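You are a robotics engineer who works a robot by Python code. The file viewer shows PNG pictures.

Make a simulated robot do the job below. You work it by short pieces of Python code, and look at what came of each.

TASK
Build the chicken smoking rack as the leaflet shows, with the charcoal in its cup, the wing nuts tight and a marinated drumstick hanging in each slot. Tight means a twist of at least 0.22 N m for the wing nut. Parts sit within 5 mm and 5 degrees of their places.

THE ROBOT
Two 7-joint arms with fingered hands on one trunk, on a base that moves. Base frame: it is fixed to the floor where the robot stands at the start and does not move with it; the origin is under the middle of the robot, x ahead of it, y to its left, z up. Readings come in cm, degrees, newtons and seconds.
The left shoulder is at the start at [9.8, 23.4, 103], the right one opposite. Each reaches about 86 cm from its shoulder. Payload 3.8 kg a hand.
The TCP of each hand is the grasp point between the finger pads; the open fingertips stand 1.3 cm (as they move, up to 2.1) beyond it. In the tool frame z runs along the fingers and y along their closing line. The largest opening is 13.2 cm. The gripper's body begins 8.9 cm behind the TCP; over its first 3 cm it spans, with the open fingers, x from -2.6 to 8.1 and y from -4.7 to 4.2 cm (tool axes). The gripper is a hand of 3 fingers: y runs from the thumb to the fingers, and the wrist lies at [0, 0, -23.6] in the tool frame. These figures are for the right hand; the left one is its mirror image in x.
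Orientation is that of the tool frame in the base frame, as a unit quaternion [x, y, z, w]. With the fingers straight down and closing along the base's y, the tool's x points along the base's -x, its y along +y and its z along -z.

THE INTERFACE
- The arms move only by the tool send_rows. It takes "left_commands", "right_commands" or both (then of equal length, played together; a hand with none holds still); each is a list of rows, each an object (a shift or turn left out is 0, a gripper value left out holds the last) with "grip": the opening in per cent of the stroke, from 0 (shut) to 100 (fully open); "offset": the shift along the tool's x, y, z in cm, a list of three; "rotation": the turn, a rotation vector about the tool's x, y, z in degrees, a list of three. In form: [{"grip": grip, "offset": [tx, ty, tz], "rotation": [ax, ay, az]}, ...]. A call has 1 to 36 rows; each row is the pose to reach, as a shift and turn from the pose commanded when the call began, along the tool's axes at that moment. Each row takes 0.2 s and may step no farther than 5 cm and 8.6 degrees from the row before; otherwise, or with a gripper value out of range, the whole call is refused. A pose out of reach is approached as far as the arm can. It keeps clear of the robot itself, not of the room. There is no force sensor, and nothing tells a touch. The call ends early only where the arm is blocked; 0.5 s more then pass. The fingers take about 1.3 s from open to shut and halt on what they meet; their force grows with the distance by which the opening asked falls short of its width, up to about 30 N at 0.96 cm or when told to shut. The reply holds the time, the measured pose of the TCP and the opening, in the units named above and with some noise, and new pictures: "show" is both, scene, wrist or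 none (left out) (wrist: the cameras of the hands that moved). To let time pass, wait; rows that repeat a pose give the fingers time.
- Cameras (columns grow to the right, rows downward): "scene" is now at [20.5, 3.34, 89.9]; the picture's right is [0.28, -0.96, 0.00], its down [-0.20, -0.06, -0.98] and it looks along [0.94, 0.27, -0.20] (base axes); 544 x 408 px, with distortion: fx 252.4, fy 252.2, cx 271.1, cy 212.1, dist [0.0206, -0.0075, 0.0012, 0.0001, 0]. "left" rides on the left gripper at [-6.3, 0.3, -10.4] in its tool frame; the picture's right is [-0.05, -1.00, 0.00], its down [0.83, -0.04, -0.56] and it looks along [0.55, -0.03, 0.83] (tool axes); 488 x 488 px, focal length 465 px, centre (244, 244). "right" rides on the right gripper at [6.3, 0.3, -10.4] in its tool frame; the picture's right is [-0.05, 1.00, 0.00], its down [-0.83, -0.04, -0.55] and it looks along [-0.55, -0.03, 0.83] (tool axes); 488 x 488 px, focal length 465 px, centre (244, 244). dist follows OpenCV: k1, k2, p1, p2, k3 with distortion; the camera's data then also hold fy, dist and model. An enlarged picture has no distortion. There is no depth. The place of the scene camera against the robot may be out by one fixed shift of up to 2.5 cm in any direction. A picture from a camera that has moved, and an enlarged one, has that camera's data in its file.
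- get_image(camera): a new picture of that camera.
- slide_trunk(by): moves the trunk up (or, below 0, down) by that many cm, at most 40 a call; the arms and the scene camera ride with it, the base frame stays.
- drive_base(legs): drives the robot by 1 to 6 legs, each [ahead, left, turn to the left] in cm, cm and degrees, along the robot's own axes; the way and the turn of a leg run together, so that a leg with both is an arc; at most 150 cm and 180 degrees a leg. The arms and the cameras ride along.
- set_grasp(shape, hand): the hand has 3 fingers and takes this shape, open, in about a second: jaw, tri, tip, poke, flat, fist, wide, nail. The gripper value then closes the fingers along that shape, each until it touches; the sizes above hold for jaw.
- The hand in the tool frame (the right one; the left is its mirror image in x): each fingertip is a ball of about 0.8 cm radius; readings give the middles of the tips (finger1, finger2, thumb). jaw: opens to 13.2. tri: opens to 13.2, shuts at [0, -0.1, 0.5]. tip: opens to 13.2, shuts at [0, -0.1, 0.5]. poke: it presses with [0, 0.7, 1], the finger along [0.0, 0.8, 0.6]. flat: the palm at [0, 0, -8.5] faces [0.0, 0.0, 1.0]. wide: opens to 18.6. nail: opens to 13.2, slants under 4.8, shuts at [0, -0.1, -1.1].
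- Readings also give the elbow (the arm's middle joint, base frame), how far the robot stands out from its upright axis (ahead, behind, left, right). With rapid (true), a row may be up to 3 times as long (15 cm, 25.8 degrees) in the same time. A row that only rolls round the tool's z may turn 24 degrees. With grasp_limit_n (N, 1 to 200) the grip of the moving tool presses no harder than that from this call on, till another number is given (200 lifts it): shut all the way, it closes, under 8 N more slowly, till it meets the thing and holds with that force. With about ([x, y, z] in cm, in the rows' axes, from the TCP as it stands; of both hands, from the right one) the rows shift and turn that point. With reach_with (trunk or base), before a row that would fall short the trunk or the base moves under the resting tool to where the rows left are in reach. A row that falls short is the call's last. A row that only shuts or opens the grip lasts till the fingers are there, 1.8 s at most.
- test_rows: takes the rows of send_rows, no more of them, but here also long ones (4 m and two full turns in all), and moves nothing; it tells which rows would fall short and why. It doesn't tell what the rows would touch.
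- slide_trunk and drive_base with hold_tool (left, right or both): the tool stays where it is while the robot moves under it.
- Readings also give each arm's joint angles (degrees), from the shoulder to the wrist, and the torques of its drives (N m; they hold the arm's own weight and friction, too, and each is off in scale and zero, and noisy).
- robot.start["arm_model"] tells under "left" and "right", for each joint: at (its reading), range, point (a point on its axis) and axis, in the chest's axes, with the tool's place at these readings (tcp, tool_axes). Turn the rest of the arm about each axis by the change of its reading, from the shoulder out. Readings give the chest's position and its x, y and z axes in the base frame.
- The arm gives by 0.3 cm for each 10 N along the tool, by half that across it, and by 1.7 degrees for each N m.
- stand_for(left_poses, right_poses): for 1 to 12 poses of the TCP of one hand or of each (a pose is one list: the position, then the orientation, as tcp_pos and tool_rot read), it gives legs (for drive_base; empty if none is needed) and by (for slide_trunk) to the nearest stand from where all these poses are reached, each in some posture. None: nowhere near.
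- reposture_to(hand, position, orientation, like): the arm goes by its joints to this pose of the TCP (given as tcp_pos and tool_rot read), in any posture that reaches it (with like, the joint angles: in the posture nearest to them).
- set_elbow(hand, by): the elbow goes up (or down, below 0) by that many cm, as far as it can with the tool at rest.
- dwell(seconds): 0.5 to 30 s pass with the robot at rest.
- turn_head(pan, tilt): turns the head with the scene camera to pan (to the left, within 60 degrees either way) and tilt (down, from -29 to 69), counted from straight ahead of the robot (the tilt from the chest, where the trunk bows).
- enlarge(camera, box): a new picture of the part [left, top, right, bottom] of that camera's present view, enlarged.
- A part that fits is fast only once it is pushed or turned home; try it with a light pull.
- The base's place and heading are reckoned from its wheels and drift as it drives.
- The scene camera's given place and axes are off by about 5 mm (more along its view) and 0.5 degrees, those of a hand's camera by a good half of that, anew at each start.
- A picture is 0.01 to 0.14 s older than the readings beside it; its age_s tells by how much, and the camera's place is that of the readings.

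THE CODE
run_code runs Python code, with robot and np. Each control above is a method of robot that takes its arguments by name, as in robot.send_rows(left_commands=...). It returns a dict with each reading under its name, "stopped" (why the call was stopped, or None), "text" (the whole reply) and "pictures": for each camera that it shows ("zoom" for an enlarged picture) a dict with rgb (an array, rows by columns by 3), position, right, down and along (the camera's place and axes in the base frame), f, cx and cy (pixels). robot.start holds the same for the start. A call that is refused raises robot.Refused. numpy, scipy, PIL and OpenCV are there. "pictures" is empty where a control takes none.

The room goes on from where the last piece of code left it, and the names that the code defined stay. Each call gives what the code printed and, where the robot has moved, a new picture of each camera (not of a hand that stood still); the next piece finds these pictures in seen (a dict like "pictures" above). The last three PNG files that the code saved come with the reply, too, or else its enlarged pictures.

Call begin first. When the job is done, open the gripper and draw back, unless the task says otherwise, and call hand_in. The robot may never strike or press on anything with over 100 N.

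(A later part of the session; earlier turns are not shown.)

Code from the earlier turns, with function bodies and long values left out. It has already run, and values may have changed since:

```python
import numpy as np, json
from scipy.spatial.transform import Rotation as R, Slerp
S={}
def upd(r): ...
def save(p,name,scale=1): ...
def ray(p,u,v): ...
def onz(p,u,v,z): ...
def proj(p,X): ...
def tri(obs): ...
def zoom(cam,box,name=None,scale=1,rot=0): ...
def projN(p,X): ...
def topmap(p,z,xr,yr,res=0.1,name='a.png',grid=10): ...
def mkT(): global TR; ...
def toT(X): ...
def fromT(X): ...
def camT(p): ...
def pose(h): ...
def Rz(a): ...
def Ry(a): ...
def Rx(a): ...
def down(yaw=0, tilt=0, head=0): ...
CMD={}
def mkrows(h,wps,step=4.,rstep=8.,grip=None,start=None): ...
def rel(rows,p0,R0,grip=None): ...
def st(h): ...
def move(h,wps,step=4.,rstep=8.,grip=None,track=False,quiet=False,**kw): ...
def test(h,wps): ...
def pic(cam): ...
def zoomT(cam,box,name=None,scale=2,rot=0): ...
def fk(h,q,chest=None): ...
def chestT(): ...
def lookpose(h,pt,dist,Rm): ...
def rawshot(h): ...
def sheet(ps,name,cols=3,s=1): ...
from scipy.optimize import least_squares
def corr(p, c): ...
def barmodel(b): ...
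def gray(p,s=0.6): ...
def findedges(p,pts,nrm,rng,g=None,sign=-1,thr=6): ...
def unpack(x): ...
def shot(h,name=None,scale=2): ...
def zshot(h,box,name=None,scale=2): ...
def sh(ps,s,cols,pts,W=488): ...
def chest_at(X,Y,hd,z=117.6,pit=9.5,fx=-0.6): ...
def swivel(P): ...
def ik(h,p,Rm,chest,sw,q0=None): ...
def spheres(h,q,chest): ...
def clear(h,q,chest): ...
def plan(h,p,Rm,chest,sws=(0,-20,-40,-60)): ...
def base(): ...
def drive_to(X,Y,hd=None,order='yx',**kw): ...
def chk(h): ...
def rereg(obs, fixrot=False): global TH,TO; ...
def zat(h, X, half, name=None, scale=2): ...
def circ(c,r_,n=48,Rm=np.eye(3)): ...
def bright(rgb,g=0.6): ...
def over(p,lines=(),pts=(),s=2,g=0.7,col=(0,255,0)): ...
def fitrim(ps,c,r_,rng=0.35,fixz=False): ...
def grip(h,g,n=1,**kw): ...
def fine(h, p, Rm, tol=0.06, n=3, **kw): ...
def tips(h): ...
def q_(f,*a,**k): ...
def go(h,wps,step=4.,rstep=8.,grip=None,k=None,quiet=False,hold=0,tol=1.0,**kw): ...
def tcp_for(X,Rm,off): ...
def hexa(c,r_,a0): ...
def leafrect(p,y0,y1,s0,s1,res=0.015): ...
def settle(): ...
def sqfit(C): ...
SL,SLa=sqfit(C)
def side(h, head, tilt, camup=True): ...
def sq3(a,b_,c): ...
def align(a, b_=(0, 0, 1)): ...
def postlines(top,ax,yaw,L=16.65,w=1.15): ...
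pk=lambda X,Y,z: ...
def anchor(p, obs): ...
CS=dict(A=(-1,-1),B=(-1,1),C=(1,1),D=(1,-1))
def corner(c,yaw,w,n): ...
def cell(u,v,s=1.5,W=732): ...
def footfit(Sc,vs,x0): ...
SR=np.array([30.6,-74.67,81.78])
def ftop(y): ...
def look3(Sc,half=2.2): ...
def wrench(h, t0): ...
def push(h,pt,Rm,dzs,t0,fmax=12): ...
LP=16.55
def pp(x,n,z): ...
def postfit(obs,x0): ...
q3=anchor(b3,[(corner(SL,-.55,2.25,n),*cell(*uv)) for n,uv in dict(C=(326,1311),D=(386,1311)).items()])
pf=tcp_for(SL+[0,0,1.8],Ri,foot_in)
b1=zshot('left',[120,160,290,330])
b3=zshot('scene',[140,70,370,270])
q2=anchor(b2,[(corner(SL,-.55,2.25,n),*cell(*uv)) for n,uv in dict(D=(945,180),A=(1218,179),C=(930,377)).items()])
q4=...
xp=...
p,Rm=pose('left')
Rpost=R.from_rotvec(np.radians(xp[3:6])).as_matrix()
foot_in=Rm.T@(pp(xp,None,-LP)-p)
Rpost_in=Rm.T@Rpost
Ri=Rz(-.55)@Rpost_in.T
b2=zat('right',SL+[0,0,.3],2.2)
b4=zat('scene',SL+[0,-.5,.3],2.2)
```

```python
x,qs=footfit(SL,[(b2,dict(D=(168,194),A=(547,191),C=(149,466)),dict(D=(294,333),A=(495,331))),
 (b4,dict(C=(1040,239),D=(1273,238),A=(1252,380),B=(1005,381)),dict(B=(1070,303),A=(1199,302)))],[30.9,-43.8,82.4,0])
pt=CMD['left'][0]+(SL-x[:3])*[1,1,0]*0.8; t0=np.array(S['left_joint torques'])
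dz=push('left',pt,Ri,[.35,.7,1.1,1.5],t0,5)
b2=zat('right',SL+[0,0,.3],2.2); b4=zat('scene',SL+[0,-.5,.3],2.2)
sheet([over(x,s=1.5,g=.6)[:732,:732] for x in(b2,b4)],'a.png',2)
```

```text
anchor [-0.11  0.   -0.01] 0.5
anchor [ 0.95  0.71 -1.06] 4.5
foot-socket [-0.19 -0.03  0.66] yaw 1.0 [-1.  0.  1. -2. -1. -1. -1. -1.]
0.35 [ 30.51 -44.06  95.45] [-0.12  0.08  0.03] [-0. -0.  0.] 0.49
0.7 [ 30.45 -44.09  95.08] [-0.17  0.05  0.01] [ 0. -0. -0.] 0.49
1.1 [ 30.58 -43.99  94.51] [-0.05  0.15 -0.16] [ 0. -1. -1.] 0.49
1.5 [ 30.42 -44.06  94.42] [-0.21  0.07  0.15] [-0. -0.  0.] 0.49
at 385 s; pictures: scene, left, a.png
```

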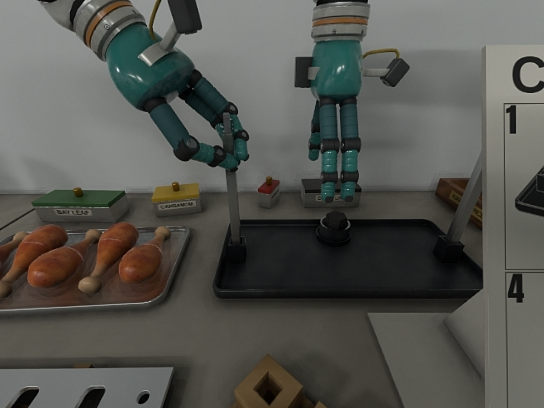

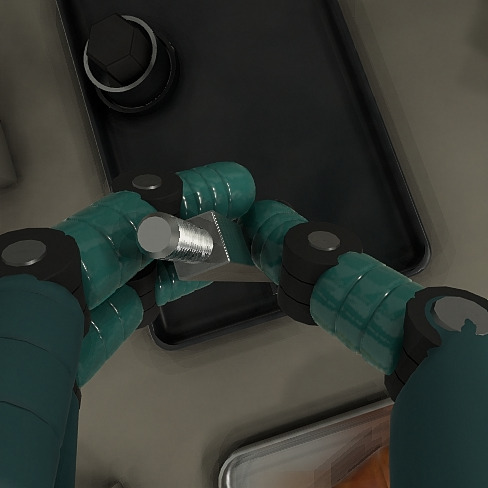

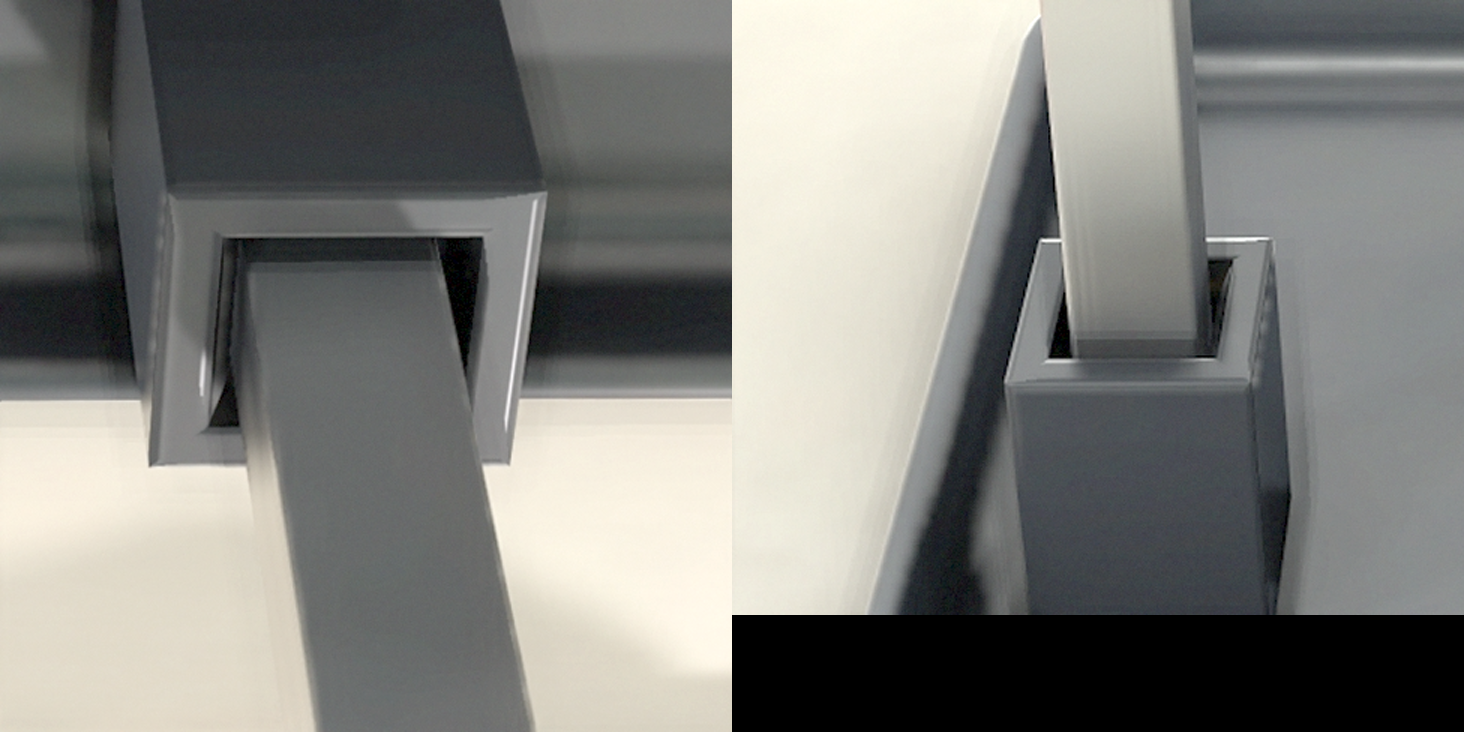

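```python
dz=push('left',pt,Ri,np.arange(1.9,4.7,0.35),t0,12)
push('left',pt,Ri,[dz-0.4],t0)
for g in(8,16,26,38): grip('left',g,2); print(S['left_fingertips'],wrench('left',t0).round(0))
a1=shot('left'); s1=zshot('scene',[140,70,370,270])
sheet([over(x,s=1.5,g=.6)[:732,:732] for x in(a1,s1)],'a.png',2)
```

```text
1.9 [ 30.62 -44.03  93.67] [-0.    0.11 -0.2 ] [ 1. -1. -1.] 0.49
2.25 [ 30.61 -44.06  93.52] [-0.02  0.08  0.  ] [-0.  0.  1.] 0.49
2.6 [ 30.65 -44.09  93.07] [ 0.02  0.05 -0.1 ] [ 0. -1. -1.] 0.49
2.95 [ 30.49 -44.12  92.73] [-0.14  0.02 -0.09] [ 2. -2. -2.] 0.49
3.3 [ 30.54 -44.04  92.54] [-0.09  0.1   0.07] [ 0. -1.  0.] 0.49
3.65 [ 30.53 -43.99  92.14] [-0.1   0.15  0.02] [0. 0. 4.] 0.5
4.0 [ 30.55 -43.94  92.18] [-0.07  0.19  0.41] [ 1. -2.  9.] 0.52
4.35 [ 30.67 -44.1   92.08] [0.04 0.04 0.66] [-1. -0. 13.] 0.5
3.95 [ 30.63 -44.14  92.09] [0.   0.   0.27] [ 2. -3.  7.] 0.55
[[-1.26, 0.56, 0.38], [1.21, 1.31, 0.35], [0.05, -1.17, 0.26]] [ 1. -0.  1.]
[[-1.21, 1.8, 0.49], [1.22, 1.86, 0.52], [0.04, -1.97, 0.39]] [ 1. -1.  1.]
[[-1.26, 2.51, 0.49], [1.16, 2.52, 0.49], [-0.02, -2.64, 0.51]] [ 1. -1.  1.]
[[-1.15, 3.28, 0.52], [1.18, 3.28, 0.5], [0.03, -3.43, 0.35]] [ 1. -2.  0.]
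at 395 s; pictures: scene, left, a.png
```

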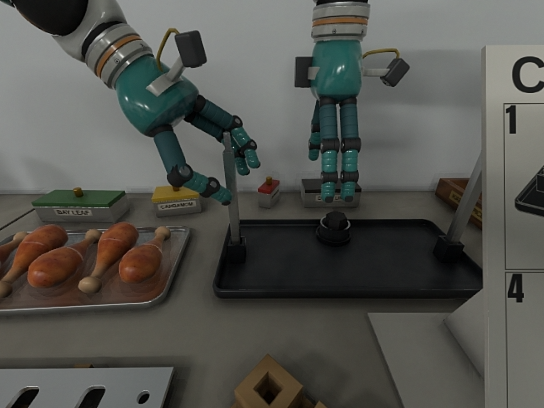

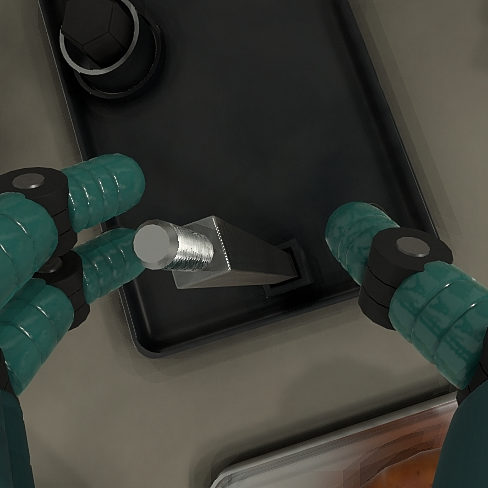

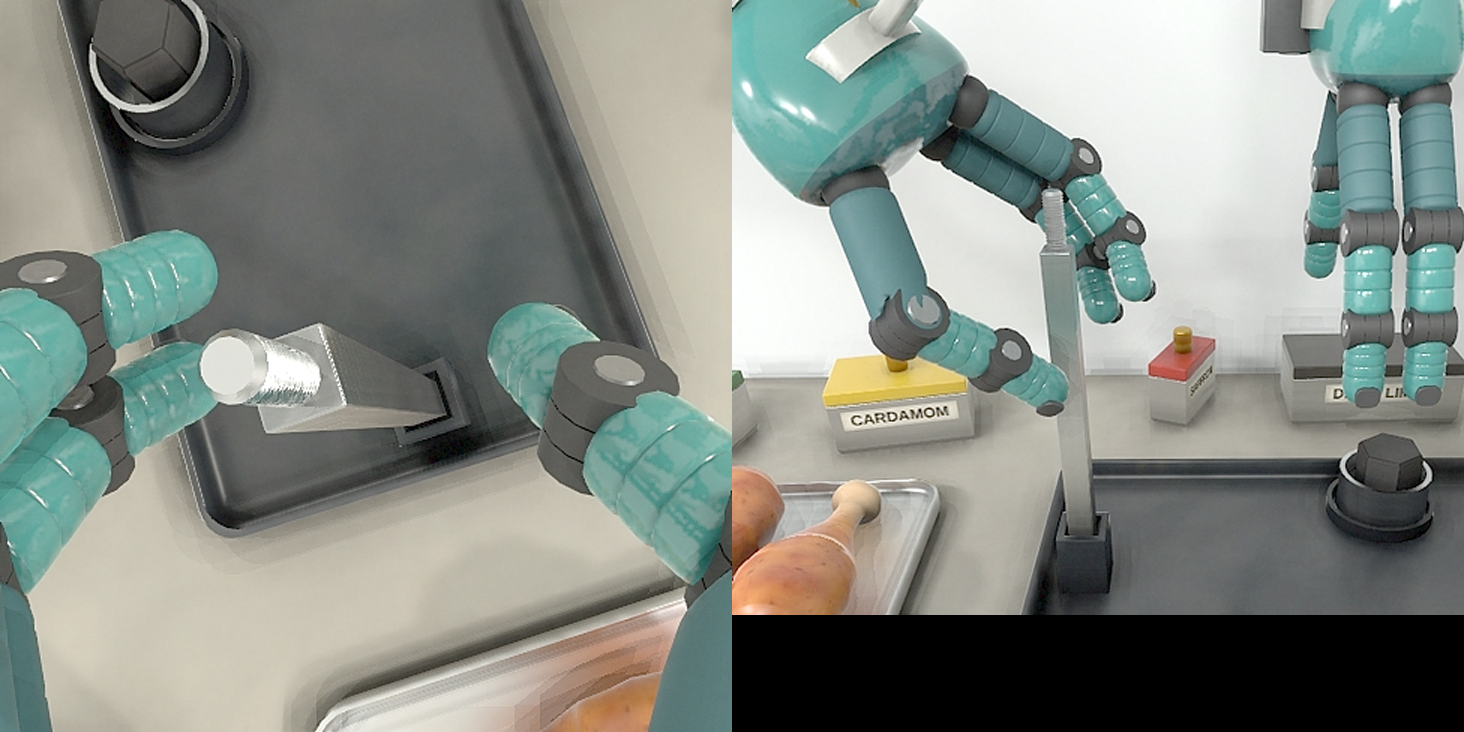

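```python
grip('left',55,2)
p,Rm=CMD['left']
go('left',[(p-Rm[:,2]*9,Rm)],step=1.5)
go('left',[([24,-22,106],down(180))],step=3,grip=100)
go('right',([35,-58,106],down(92)),step=3)
TL=[];TRr=[]
tipL=np.array([30.9,-43.8,96.5]);tipR=np.array([30.6,-74.7,96.5])
for p,Rm in [([31,-47,104],down(90)),([30,-44,104],down(10)),([33,-46,104],down(150))]:
    if go('right',(p,Rm),step=3): settle(); TL.append(zat('right',tipL,2.2))
for p,Rm in [([33,-77,104],down(150)),([31,-78,104],down(90)),([31,-75,104],down(0))]:
    if go('right',(p,Rm),step=3): settle(); TRr.append(zat('right',tipR,2.2))
sheet([over(x,s=1) for x in TL+TRr],'a.png',3)
```

```text
left [ 30.89 -38.11  98.69] err [-0.13  0.25 -0.02] 0.4 w 7.14 q [ 113   55 -124   79   -9   50  156] sw 46 {'leaf': 25.6, 'back': 19.3, 'side': 73.3}
left [ 23.9  -21.99 106.03] err [-0.1   0.01  0.03] 0.2 w 13.14 q [ 132   71 -124  100  -58   71  128] sw 55 {'leaf': 34.0, 'back': 26.3, 'side': 80.5}
right [ 35.13 -57.97 105.94] err [ 0.13  0.03 -0.06] 0.2 w 13.18 q [ 118   33 -106   55  -55   82   36] sw -55 {'leaf': 14.9, 'back': 15.7, 'side': 31.9}
right [ 30.95 -47.03 103.98] err [-0.05 -0.03 -0.02] 0.6 w 13.18 q [ 120   22 -104   56  -54   80   50] sw -53 {'leaf': 15.8, 'back': 19.8, 'side': 33.9}
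right [ 30.02 -44.04 104.11] err [ 0.02 -0.04  0.11] 0.4 w 13.18 q [ 126   16 -116   53  -41   76  127] sw -40 {'leaf': 17.2, 'back': 20.2, 'side': 33.9}
right [ 33.06 -45.94 104.  ] err [0.06 0.06 0.  ] 0.4 w 13.18 q [116  17 -98  44 -59  85 -14] sw -60 {'leaf': 17.0, 'back': 14.8, 'side': 33.7}
right [ 32.83 -77.24 104.05] err [-0.17 -0.24  0.05] 0.2 w 13.18 q [ 111   60 -104   72  -64   81  -31] sw -64 {'leaf': 13.4, 'back': 14.9, 'side': 17.2}
right [ 31.09 -77.84 103.89] err [ 0.09  0.16 -0.11] 0.4 w 13.18 q [ 115   62 -111   78  -61   77   30] sw -59 {'leaf': 10.4, 'back': 19.5, 'side': 16.4}
right [ 31.04 -74.87 103.97] err [ 0.04  0.13 -0.03] 0.2 w 13.18 q [ 124   57 -124   79  -51   70  119] sw -48 {'leaf': 10.7, 'back': 19.2, 'side': 19.9}
at 420 s; pictures: scene, right, left, a.png
```

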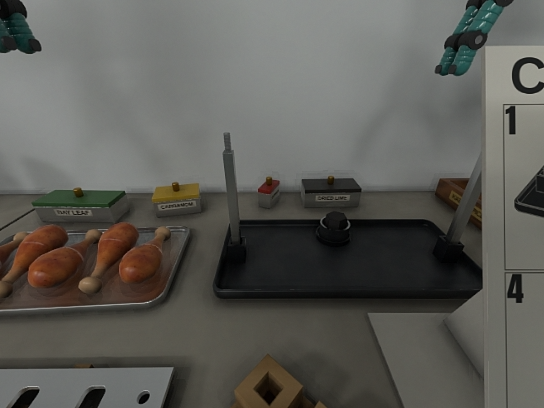

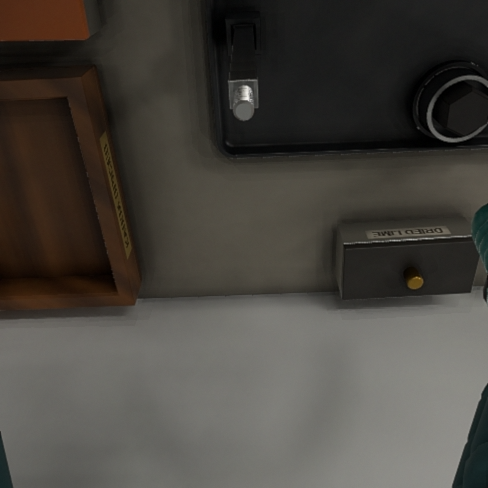

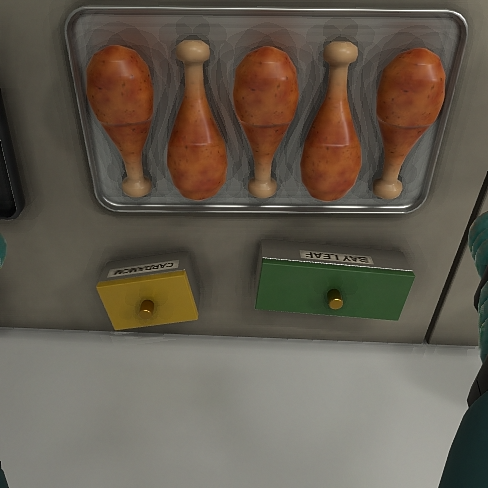

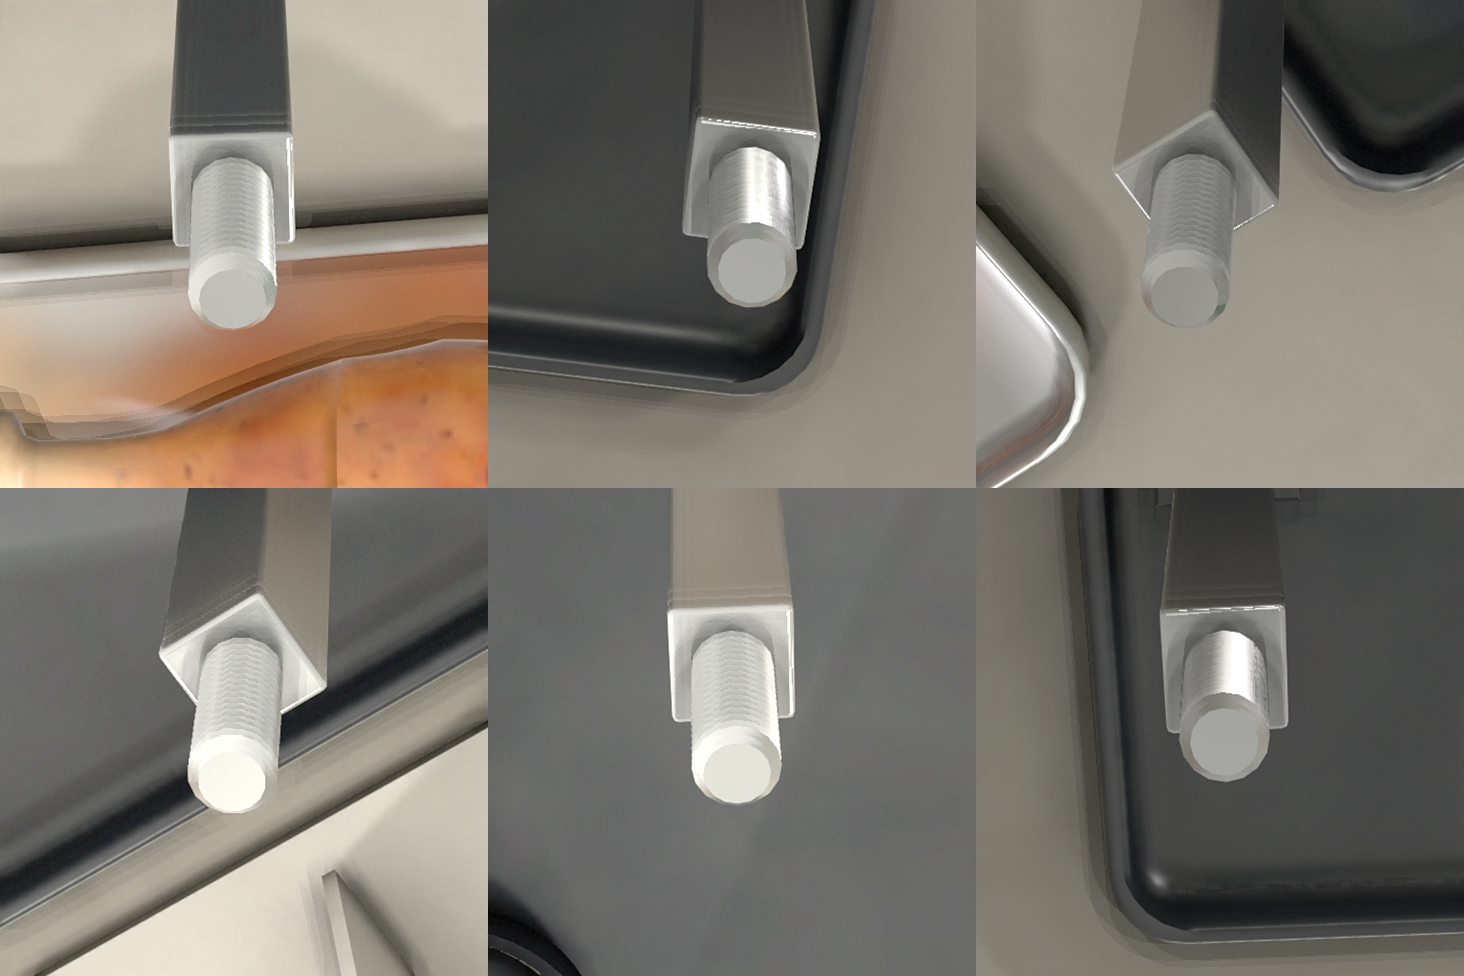

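```python
A_=TL+TRr
tipL,e1=tri(sh(A_,1,3,[(233,299),(749,270),(1184,296)])); tipR,e2=tri(sh(A_,1,3,[(232,782),(737,773),(1224,740)]))
print(tipL,e1,tipR,e2,np.linalg.norm(tipL-tipR),SL,SR)
print(tri(sh(A_,1,3,[(293,134),(700,117),(1279,205)])))
go('right',([33,-80,110],down(20)))
go('left',[([16,-22,100],down(180,-12,0))],step=3); settle()
g0=shot('left'); g1_=zat('left',[12.3,-7,79.8],2.5); g2_=zat('left',[12,-38,79.8],2.5)
sheet([over(x,s=1.5) for x in(g0,g1_,g2_)],'a.png',2)
```

```text
[ 30.93 -43.58  97.17] [0.07, 0.1, 0.11] [ 30.53 -74.61  97.12] [0.07, 0.05, 0.07] 31.03271360989022 [ 30.91 -43.78  81.78] [ 30.6  -74.67  81.78]
(array([ 30.33, -44.12,  94.94]), [0.08, 0.08, 0.1])
right [ 32.78 -79.82 110.03] err [-0.22  0.18  0.03] 0.3 w 13.18 q [ 124   59 -119   66  -52   82   90] sw -54 {'leaf': 17.0, 'back': 17.4, 'side': 18.7}
left [ 16.08 -22.01 100.01] err [ 0.08 -0.01  0.01] 0.4 w 13.14 q [ 126   73 -125  109  -57   71  131] sw 54 {'leaf': 32.3, 'back': 30.7, 'side': 80.5}
at 422 s; pictures: scene, right, left, a.png
```

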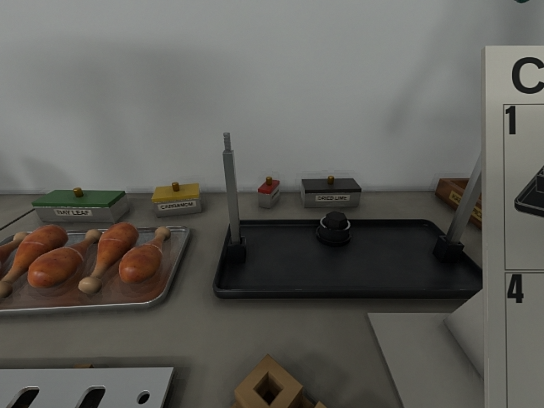

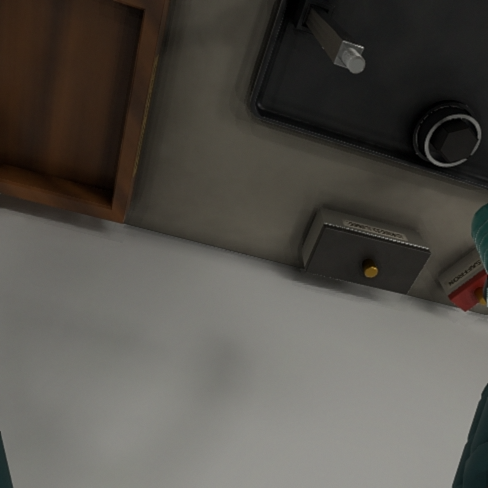

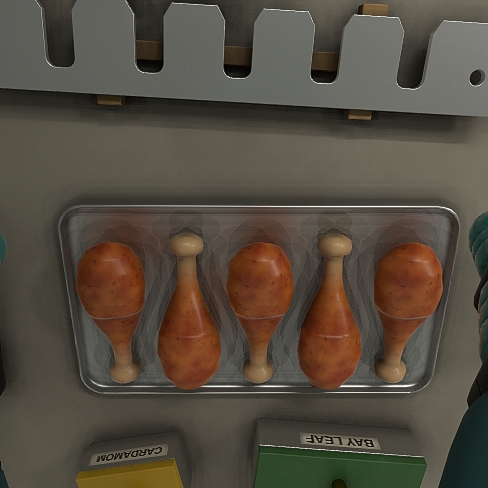

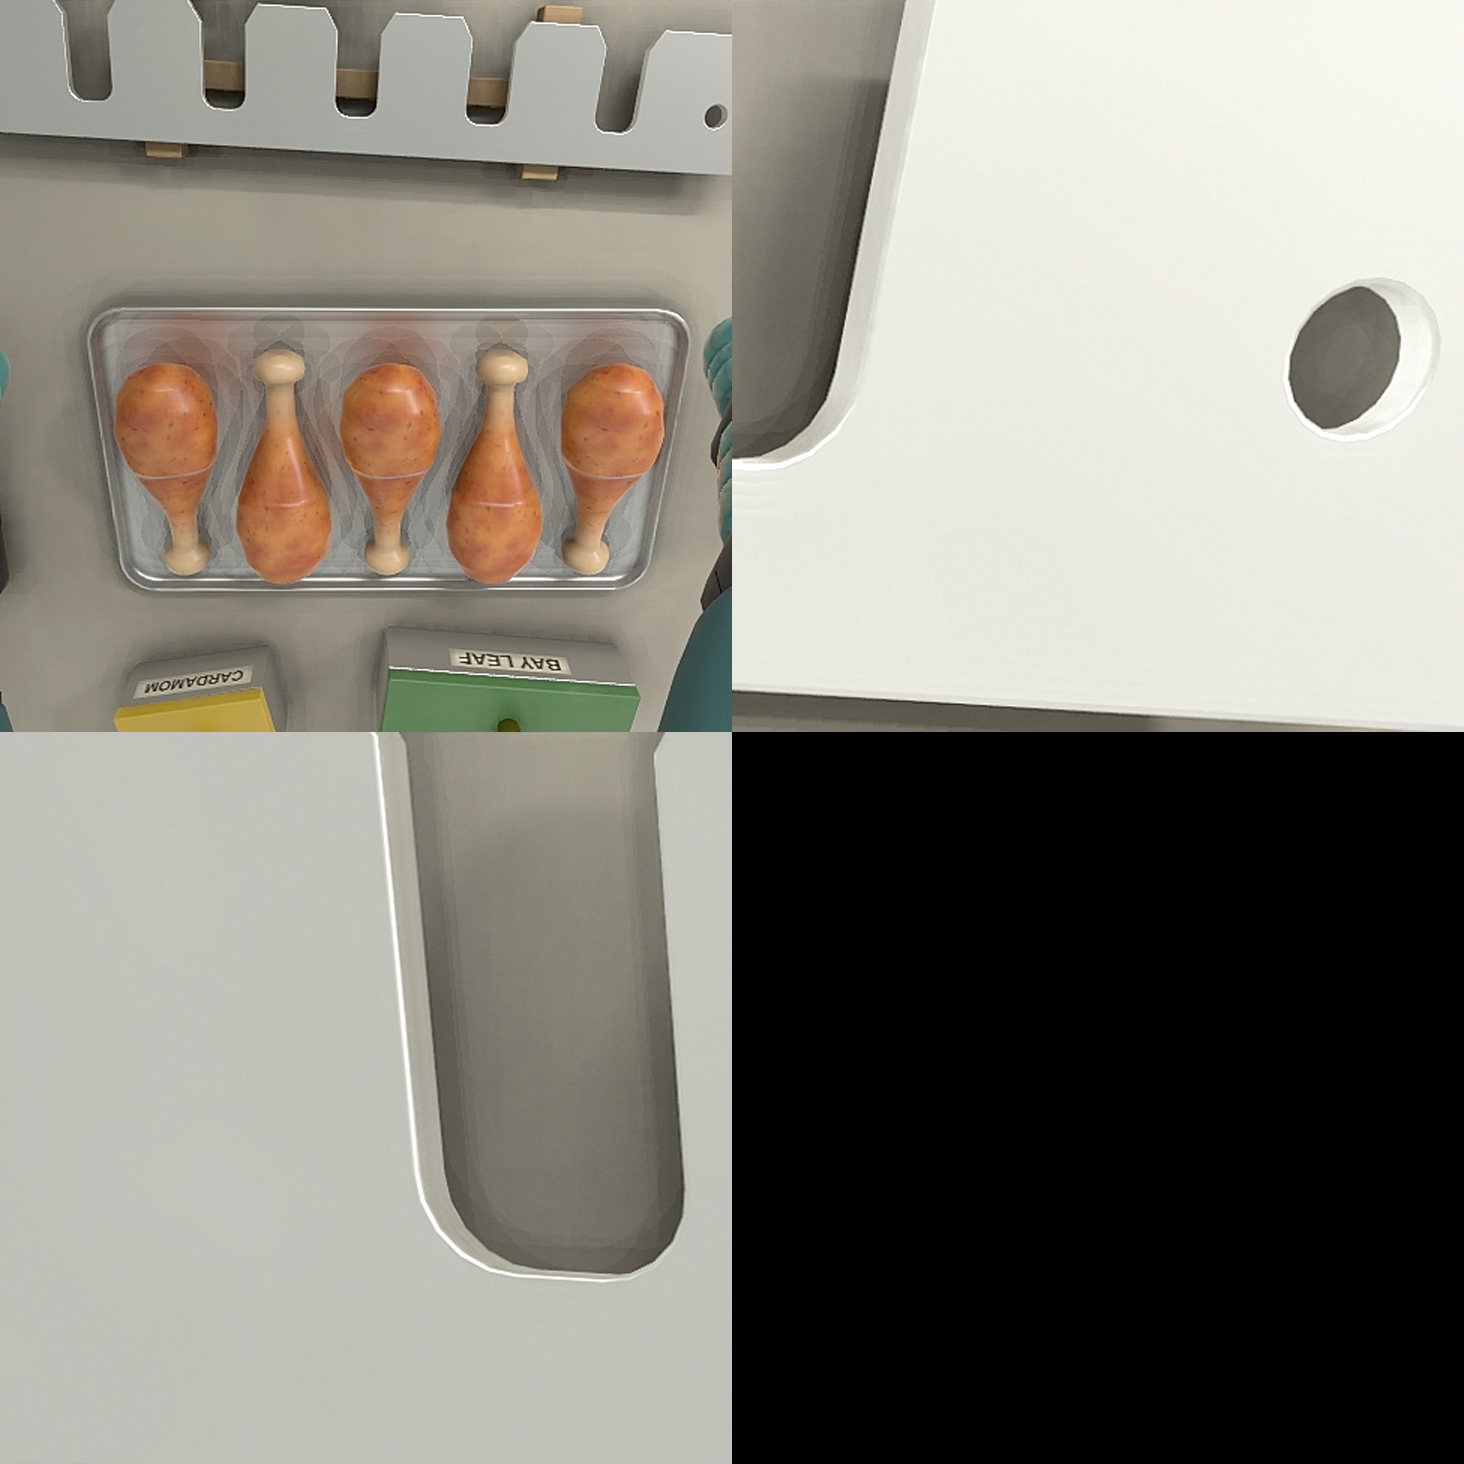

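```python
Rb=down(89.4)
bc=np.array([11.6,-22.5,0]); bdir=Rz(-.6)@[0,1,0]
go('left',[(bc+bdir*14.9+[0,0,95],down(130)),(bc+bdir*14.9+[0,0,86],Rb)],step=3,grip=50)
go('right',[([28,-60,110],down(60)),([16,-42,106],Rb),(bc-bdir*14.9+[0,0,96],Rb),(bc-bdir*14.9+[0,0,86],Rb)],step=3,grip=50)
settle()
gl=shot('left');gr=shot('right')
def barlines(b):
    x,y,z,yaw=b[:4]; L,W=34.42,5.62; P=[[0,-L/2],[0,L/2],[-W,L/2]]
    for k in range(2,-3,-1):
        c=k*5.6; P+=[[-W,c+1.4],[-W+.8,c+.89],[-1.54,c+.89],[-1.54,c-.89],[-W+.8,c-.89],[-W,c-1.4]]
    P+=[[-W,-L/2],[0,-L/2]]
    Rm=Rz(yaw) if len(b)<6 else Rz(yaw)@Ry(b[4])@Rx(b[5])
    f=lambda P: np.c_[np.array(P),np.zeros(len(P))]@Rm.T+[x,y,z]
    return [f(P)]+[circ(f([[-2.3,s*15.47]])[0],0.52,Rm=Rm) for s in(1,-1)]
bb=[14.41,-22.5,79.8,-.59]
sheet([over(x,barlines(bb),s=1.5) for x in(gl,gr)],'a.png',2)
```

```text
left [11.62 -7.57 86.07] err [-0.13  0.03  0.07] 0.2 w 6.56 q [ 105   96 -126  118  -89   52   36] sw 55 {'leaf': 46.6, 'back': 39.1, 'side': 80.7}
right [ 11.58 -37.28  85.89] err [ 0.13  0.12 -0.11] 0.3 w 6.59 q [ 119    8 -112   89  -66   50   92] sw -46 {'leaf': 13.8, 'back': 39.3, 'side': 33.8}
at 431 s; pictures: scene, right, left, a.png
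```

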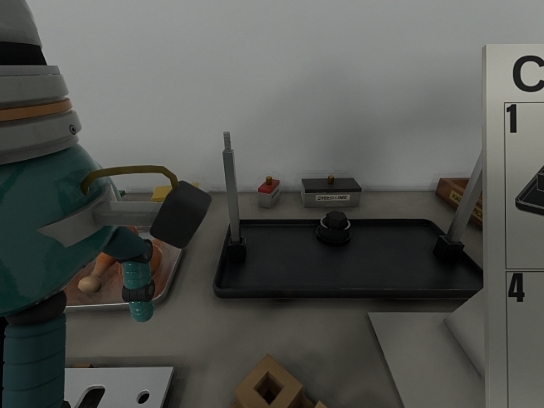

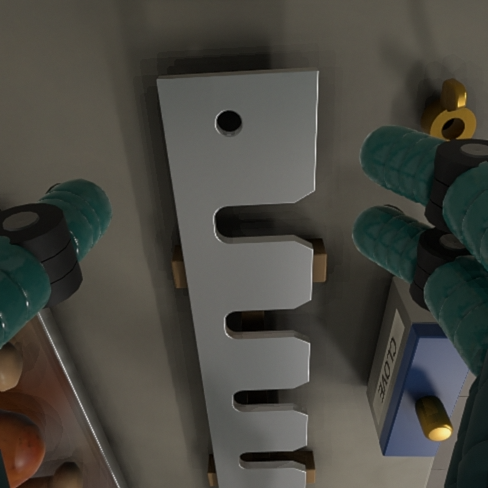

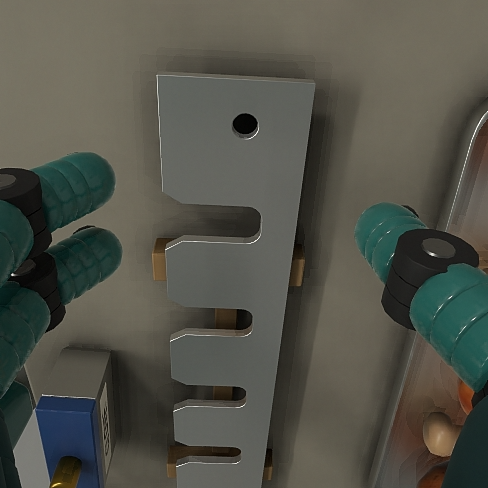

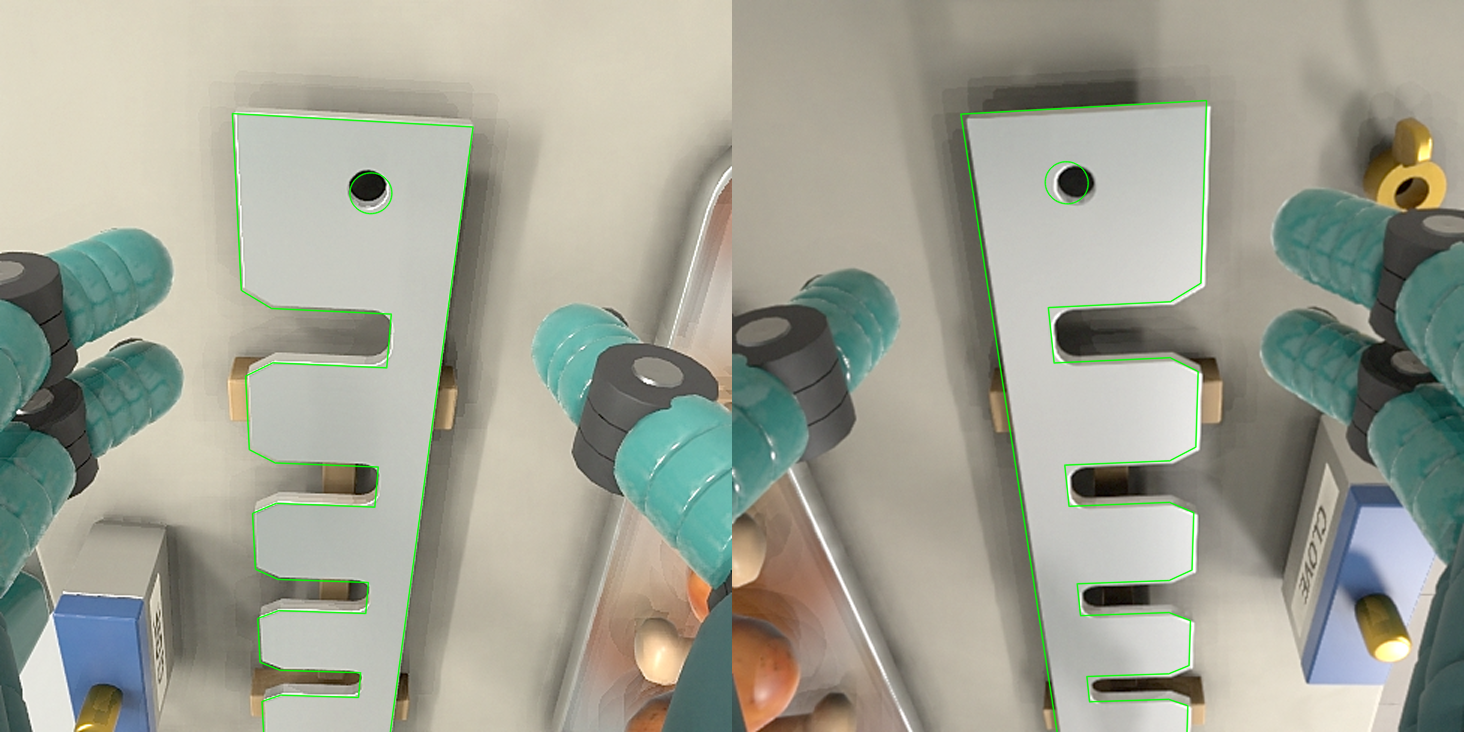

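```python
def go2(pl,pr,Rl=None,Rr=None,step=2.,k=0.3,grip=None,hold=0,quiet=False,**kw):
    sl=CMD.get('left') or pose('left'); sr=CMD.get('right') or pose('right')
    pl=np.array(pl,float);pr=np.array(pr,float); Rl=sl[1] if Rl is None else Rl; Rr=sr[1] if Rr is None else Rr
    n=int(max(1,np.ceil(max(np.linalg.norm(pl-sl[0]),np.linalg.norm(pr-sr[0]))/step)))
    def rows(s,p,Rm):
        rv=R.from_matrix(s[1].T@Rm).as_rotvec(); o=[(s[0]+(p-s[0])*i/n,s[1]@R.from_rotvec(rv*i/n).as_matrix()) for i in range(1,n+1)]
        return rel(o+[o[-1]]*hold,*s,grip=grip)
    r=upd(robot.send_rows(left_commands=rows(sl,pl,Rl),right_commands=rows(sr,pr,Rr),**kw))
    short=[l for l in r['text'].split('\n') if 'short' in l or 'reach' in l or 'block' in l]
    if short: print('!!',short)
    for h,p,Rm in(('left',pl,Rl),('right',pr,Rr)):
        pm,Rmm=pose(h); er=R.from_matrix(Rmm@Rm.T)
        CMD[h]=(p+k*(pm-p),R.from_rotvec(k*er.as_rotvec()).as_matrix()@Rm)
        if short or r['stopped']: CMD.pop(h)
        if not quiet: print(h,pm,'err',pm-p,np.degrees(er.as_rotvec()),'w',S[h+'_grip_width'],np.round(S[h+'_joint angles']).astype(int),clear(h,S[h+'_joint angles'],chestT()))
    return not(short or r['stopped'])
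PL=bc+bdir*14.9; PR=bc-bdir*14.9-[0.05,0,0]
go2(PL+[0,0,82],PR+[0,0,82],Rb,Rb,step=1.5)
go2(PL+[0,0,79.95],PR+[0,0,79.95],Rb,Rb,step=.7); settle()
gl=shot('left');gr=shot('right')
sheet([over(x,barlines(bb),s=1.5) for x in(gl,gr)],'a.png',2)
```

```text
left [11.84 -7.76 81.81] err [ 0.09 -0.16 -0.19] [0.11 0.04 0.2 ] w 6.56 [  95   91 -124  114  -92   46   39] {'leaf': 46.7, 'back': 39.1, 'side': 80.9}
right [ 11.57 -37.53  81.98] err [ 0.17 -0.13 -0.02] [0.06 0.15 0.05] w 6.59 [ 116    5 -115   86  -69   46   93] {'leaf': 12.5, 'back': 39.4, 'side': 33.8}
left [11.93 -7.65 79.85] err [ 0.17 -0.05 -0.1 ] [0.11 0.04 0.2 ] w 6.56 [  92   88 -124  112  -93   43   40] {'leaf': 46.6, 'back': 39.0, 'side': 80.9}
right [ 11.29 -37.42  79.95] err [-0.1  -0.02  0.  ] [0.06 0.15 0.05] w 6.59 [ 113    3 -116   84  -70   45   93] {'leaf': 11.6, 'back': 39.4, 'side': 33.8}
at 434 s; pictures: scene, right, left, a.png
```

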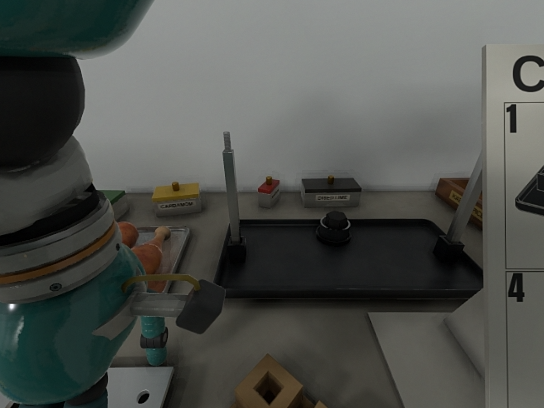

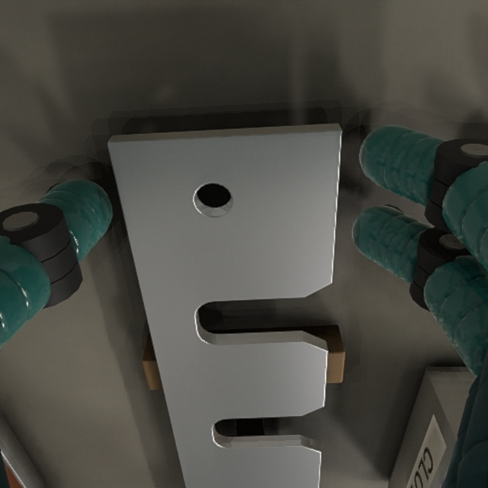

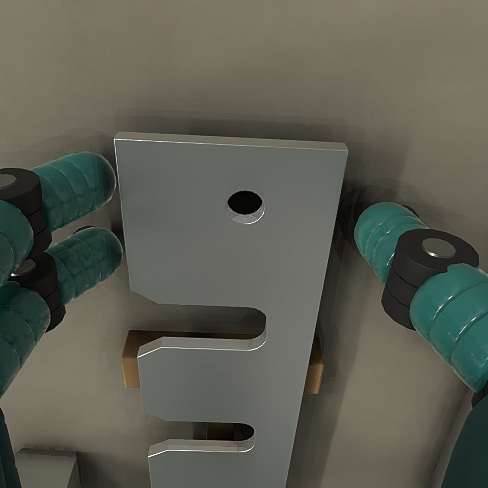

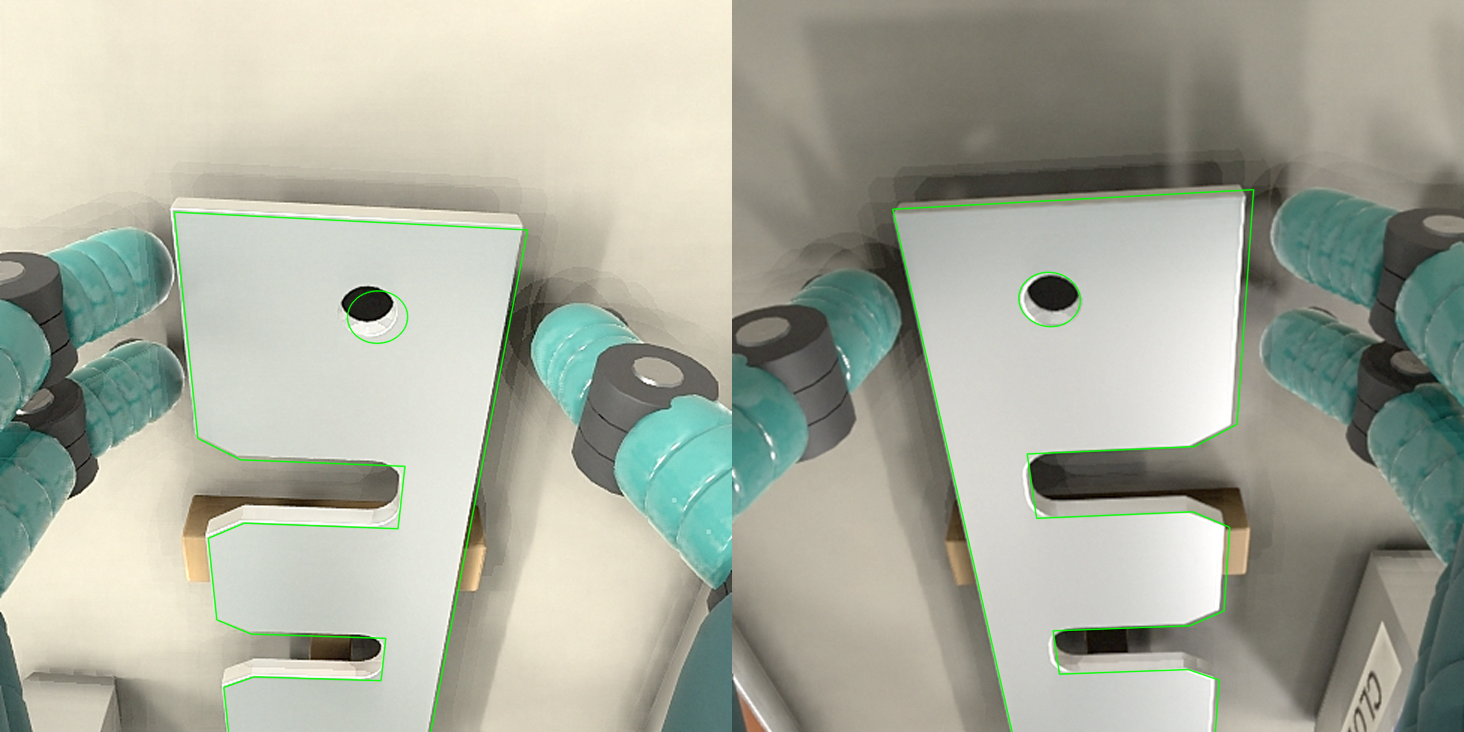

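```python
def grip2(g,n=2,**kw): return upd(robot.send_rows(left_commands=[{'grip':float(g)}]*n,right_commands=[{'grip':float(g)}]*n,**kw))
go2(PL+[0,0,79.9],PR+[0.05,0,79.83],Rb,Rb,step=.7)
grip2(45); grip2(0,3,grasp_limit_n=15)
print(S['left_grip_width'],S['right_grip_width'],S['left_fingertips'],S['right_fingertips'])
gl=shot('left');gr=shot('right'); tl0=np.array(S['left_joint torques']);tr0=np.array(S['right_joint torques'])
go2(CMD['left'][0]+[0,0,1.2],CMD['right'][0]+[0,0,1.2],step=.4,k=0); upd(robot.dwell(seconds=2))
print(S['left_fingertips'],S['right_fingertips'],wrench('left',tl0),wrench('right',tr0))
gl2=shot('left');gr2=shot('right')
sheet([over(x,s=1.4) for x in(gl,gr,gl2,gr2)],'a.png',2)
```

```text
left [11.9  -7.67 79.87] err [ 0.14 -0.07 -0.03] [0.11 0.04 0.2 ] w 6.56 [  92   88 -124  112  -93   43   40] {'leaf': 46.6, 'back': 39.0, 'side': 80.9}
right [ 11.45 -37.44  79.8 ] err [ 0.   -0.04 -0.03] [0.06 0.15 0.05] w 6.59 [ 113    3 -116   84  -70   45   93] {'leaf': 11.5, 'back': 39.4, 'side': 33.8}
5.11 5.06 [[-1.25, 3.29, 0.51], [1.24, 3.27, 0.48], [0.02, -3.45, 0.43]] [[1.22, 3.29, 0.55], [-1.17, 3.29, 0.5], [-0.02, -3.46, 0.34]]
left [11.88 -7.65 81.24] err [ 0.09 -0.02  0.15] [0.07 0.03 0.14] w 1.64 [  93   90 -123  113  -92   45   39] {'leaf': 46.6, 'back': 38.9, 'side': 80.9}
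right [ 11.3  -37.47  80.95] err [-0.15 -0.06 -0.07] [ 0.09 -0.    0.04] w 1.63 [ 114    4 -116   86  -70   46   93] {'leaf': 12.0, 'back': 39.4, 'side': 33.8}
[[-1.14, 0.85, 0.32], [1.19, 1.07, 0.19], [0.02, -0.77, -0.01]] [[1.21, 0.89, 0.36], [-1.25, 0.95, 0.31], [0.02, -0.92, 0.28]] [ 1.78 -0.6   2.59] [0.6  1.19 2.64]
at 440 s; pictures: scene, right, left, a.png
```

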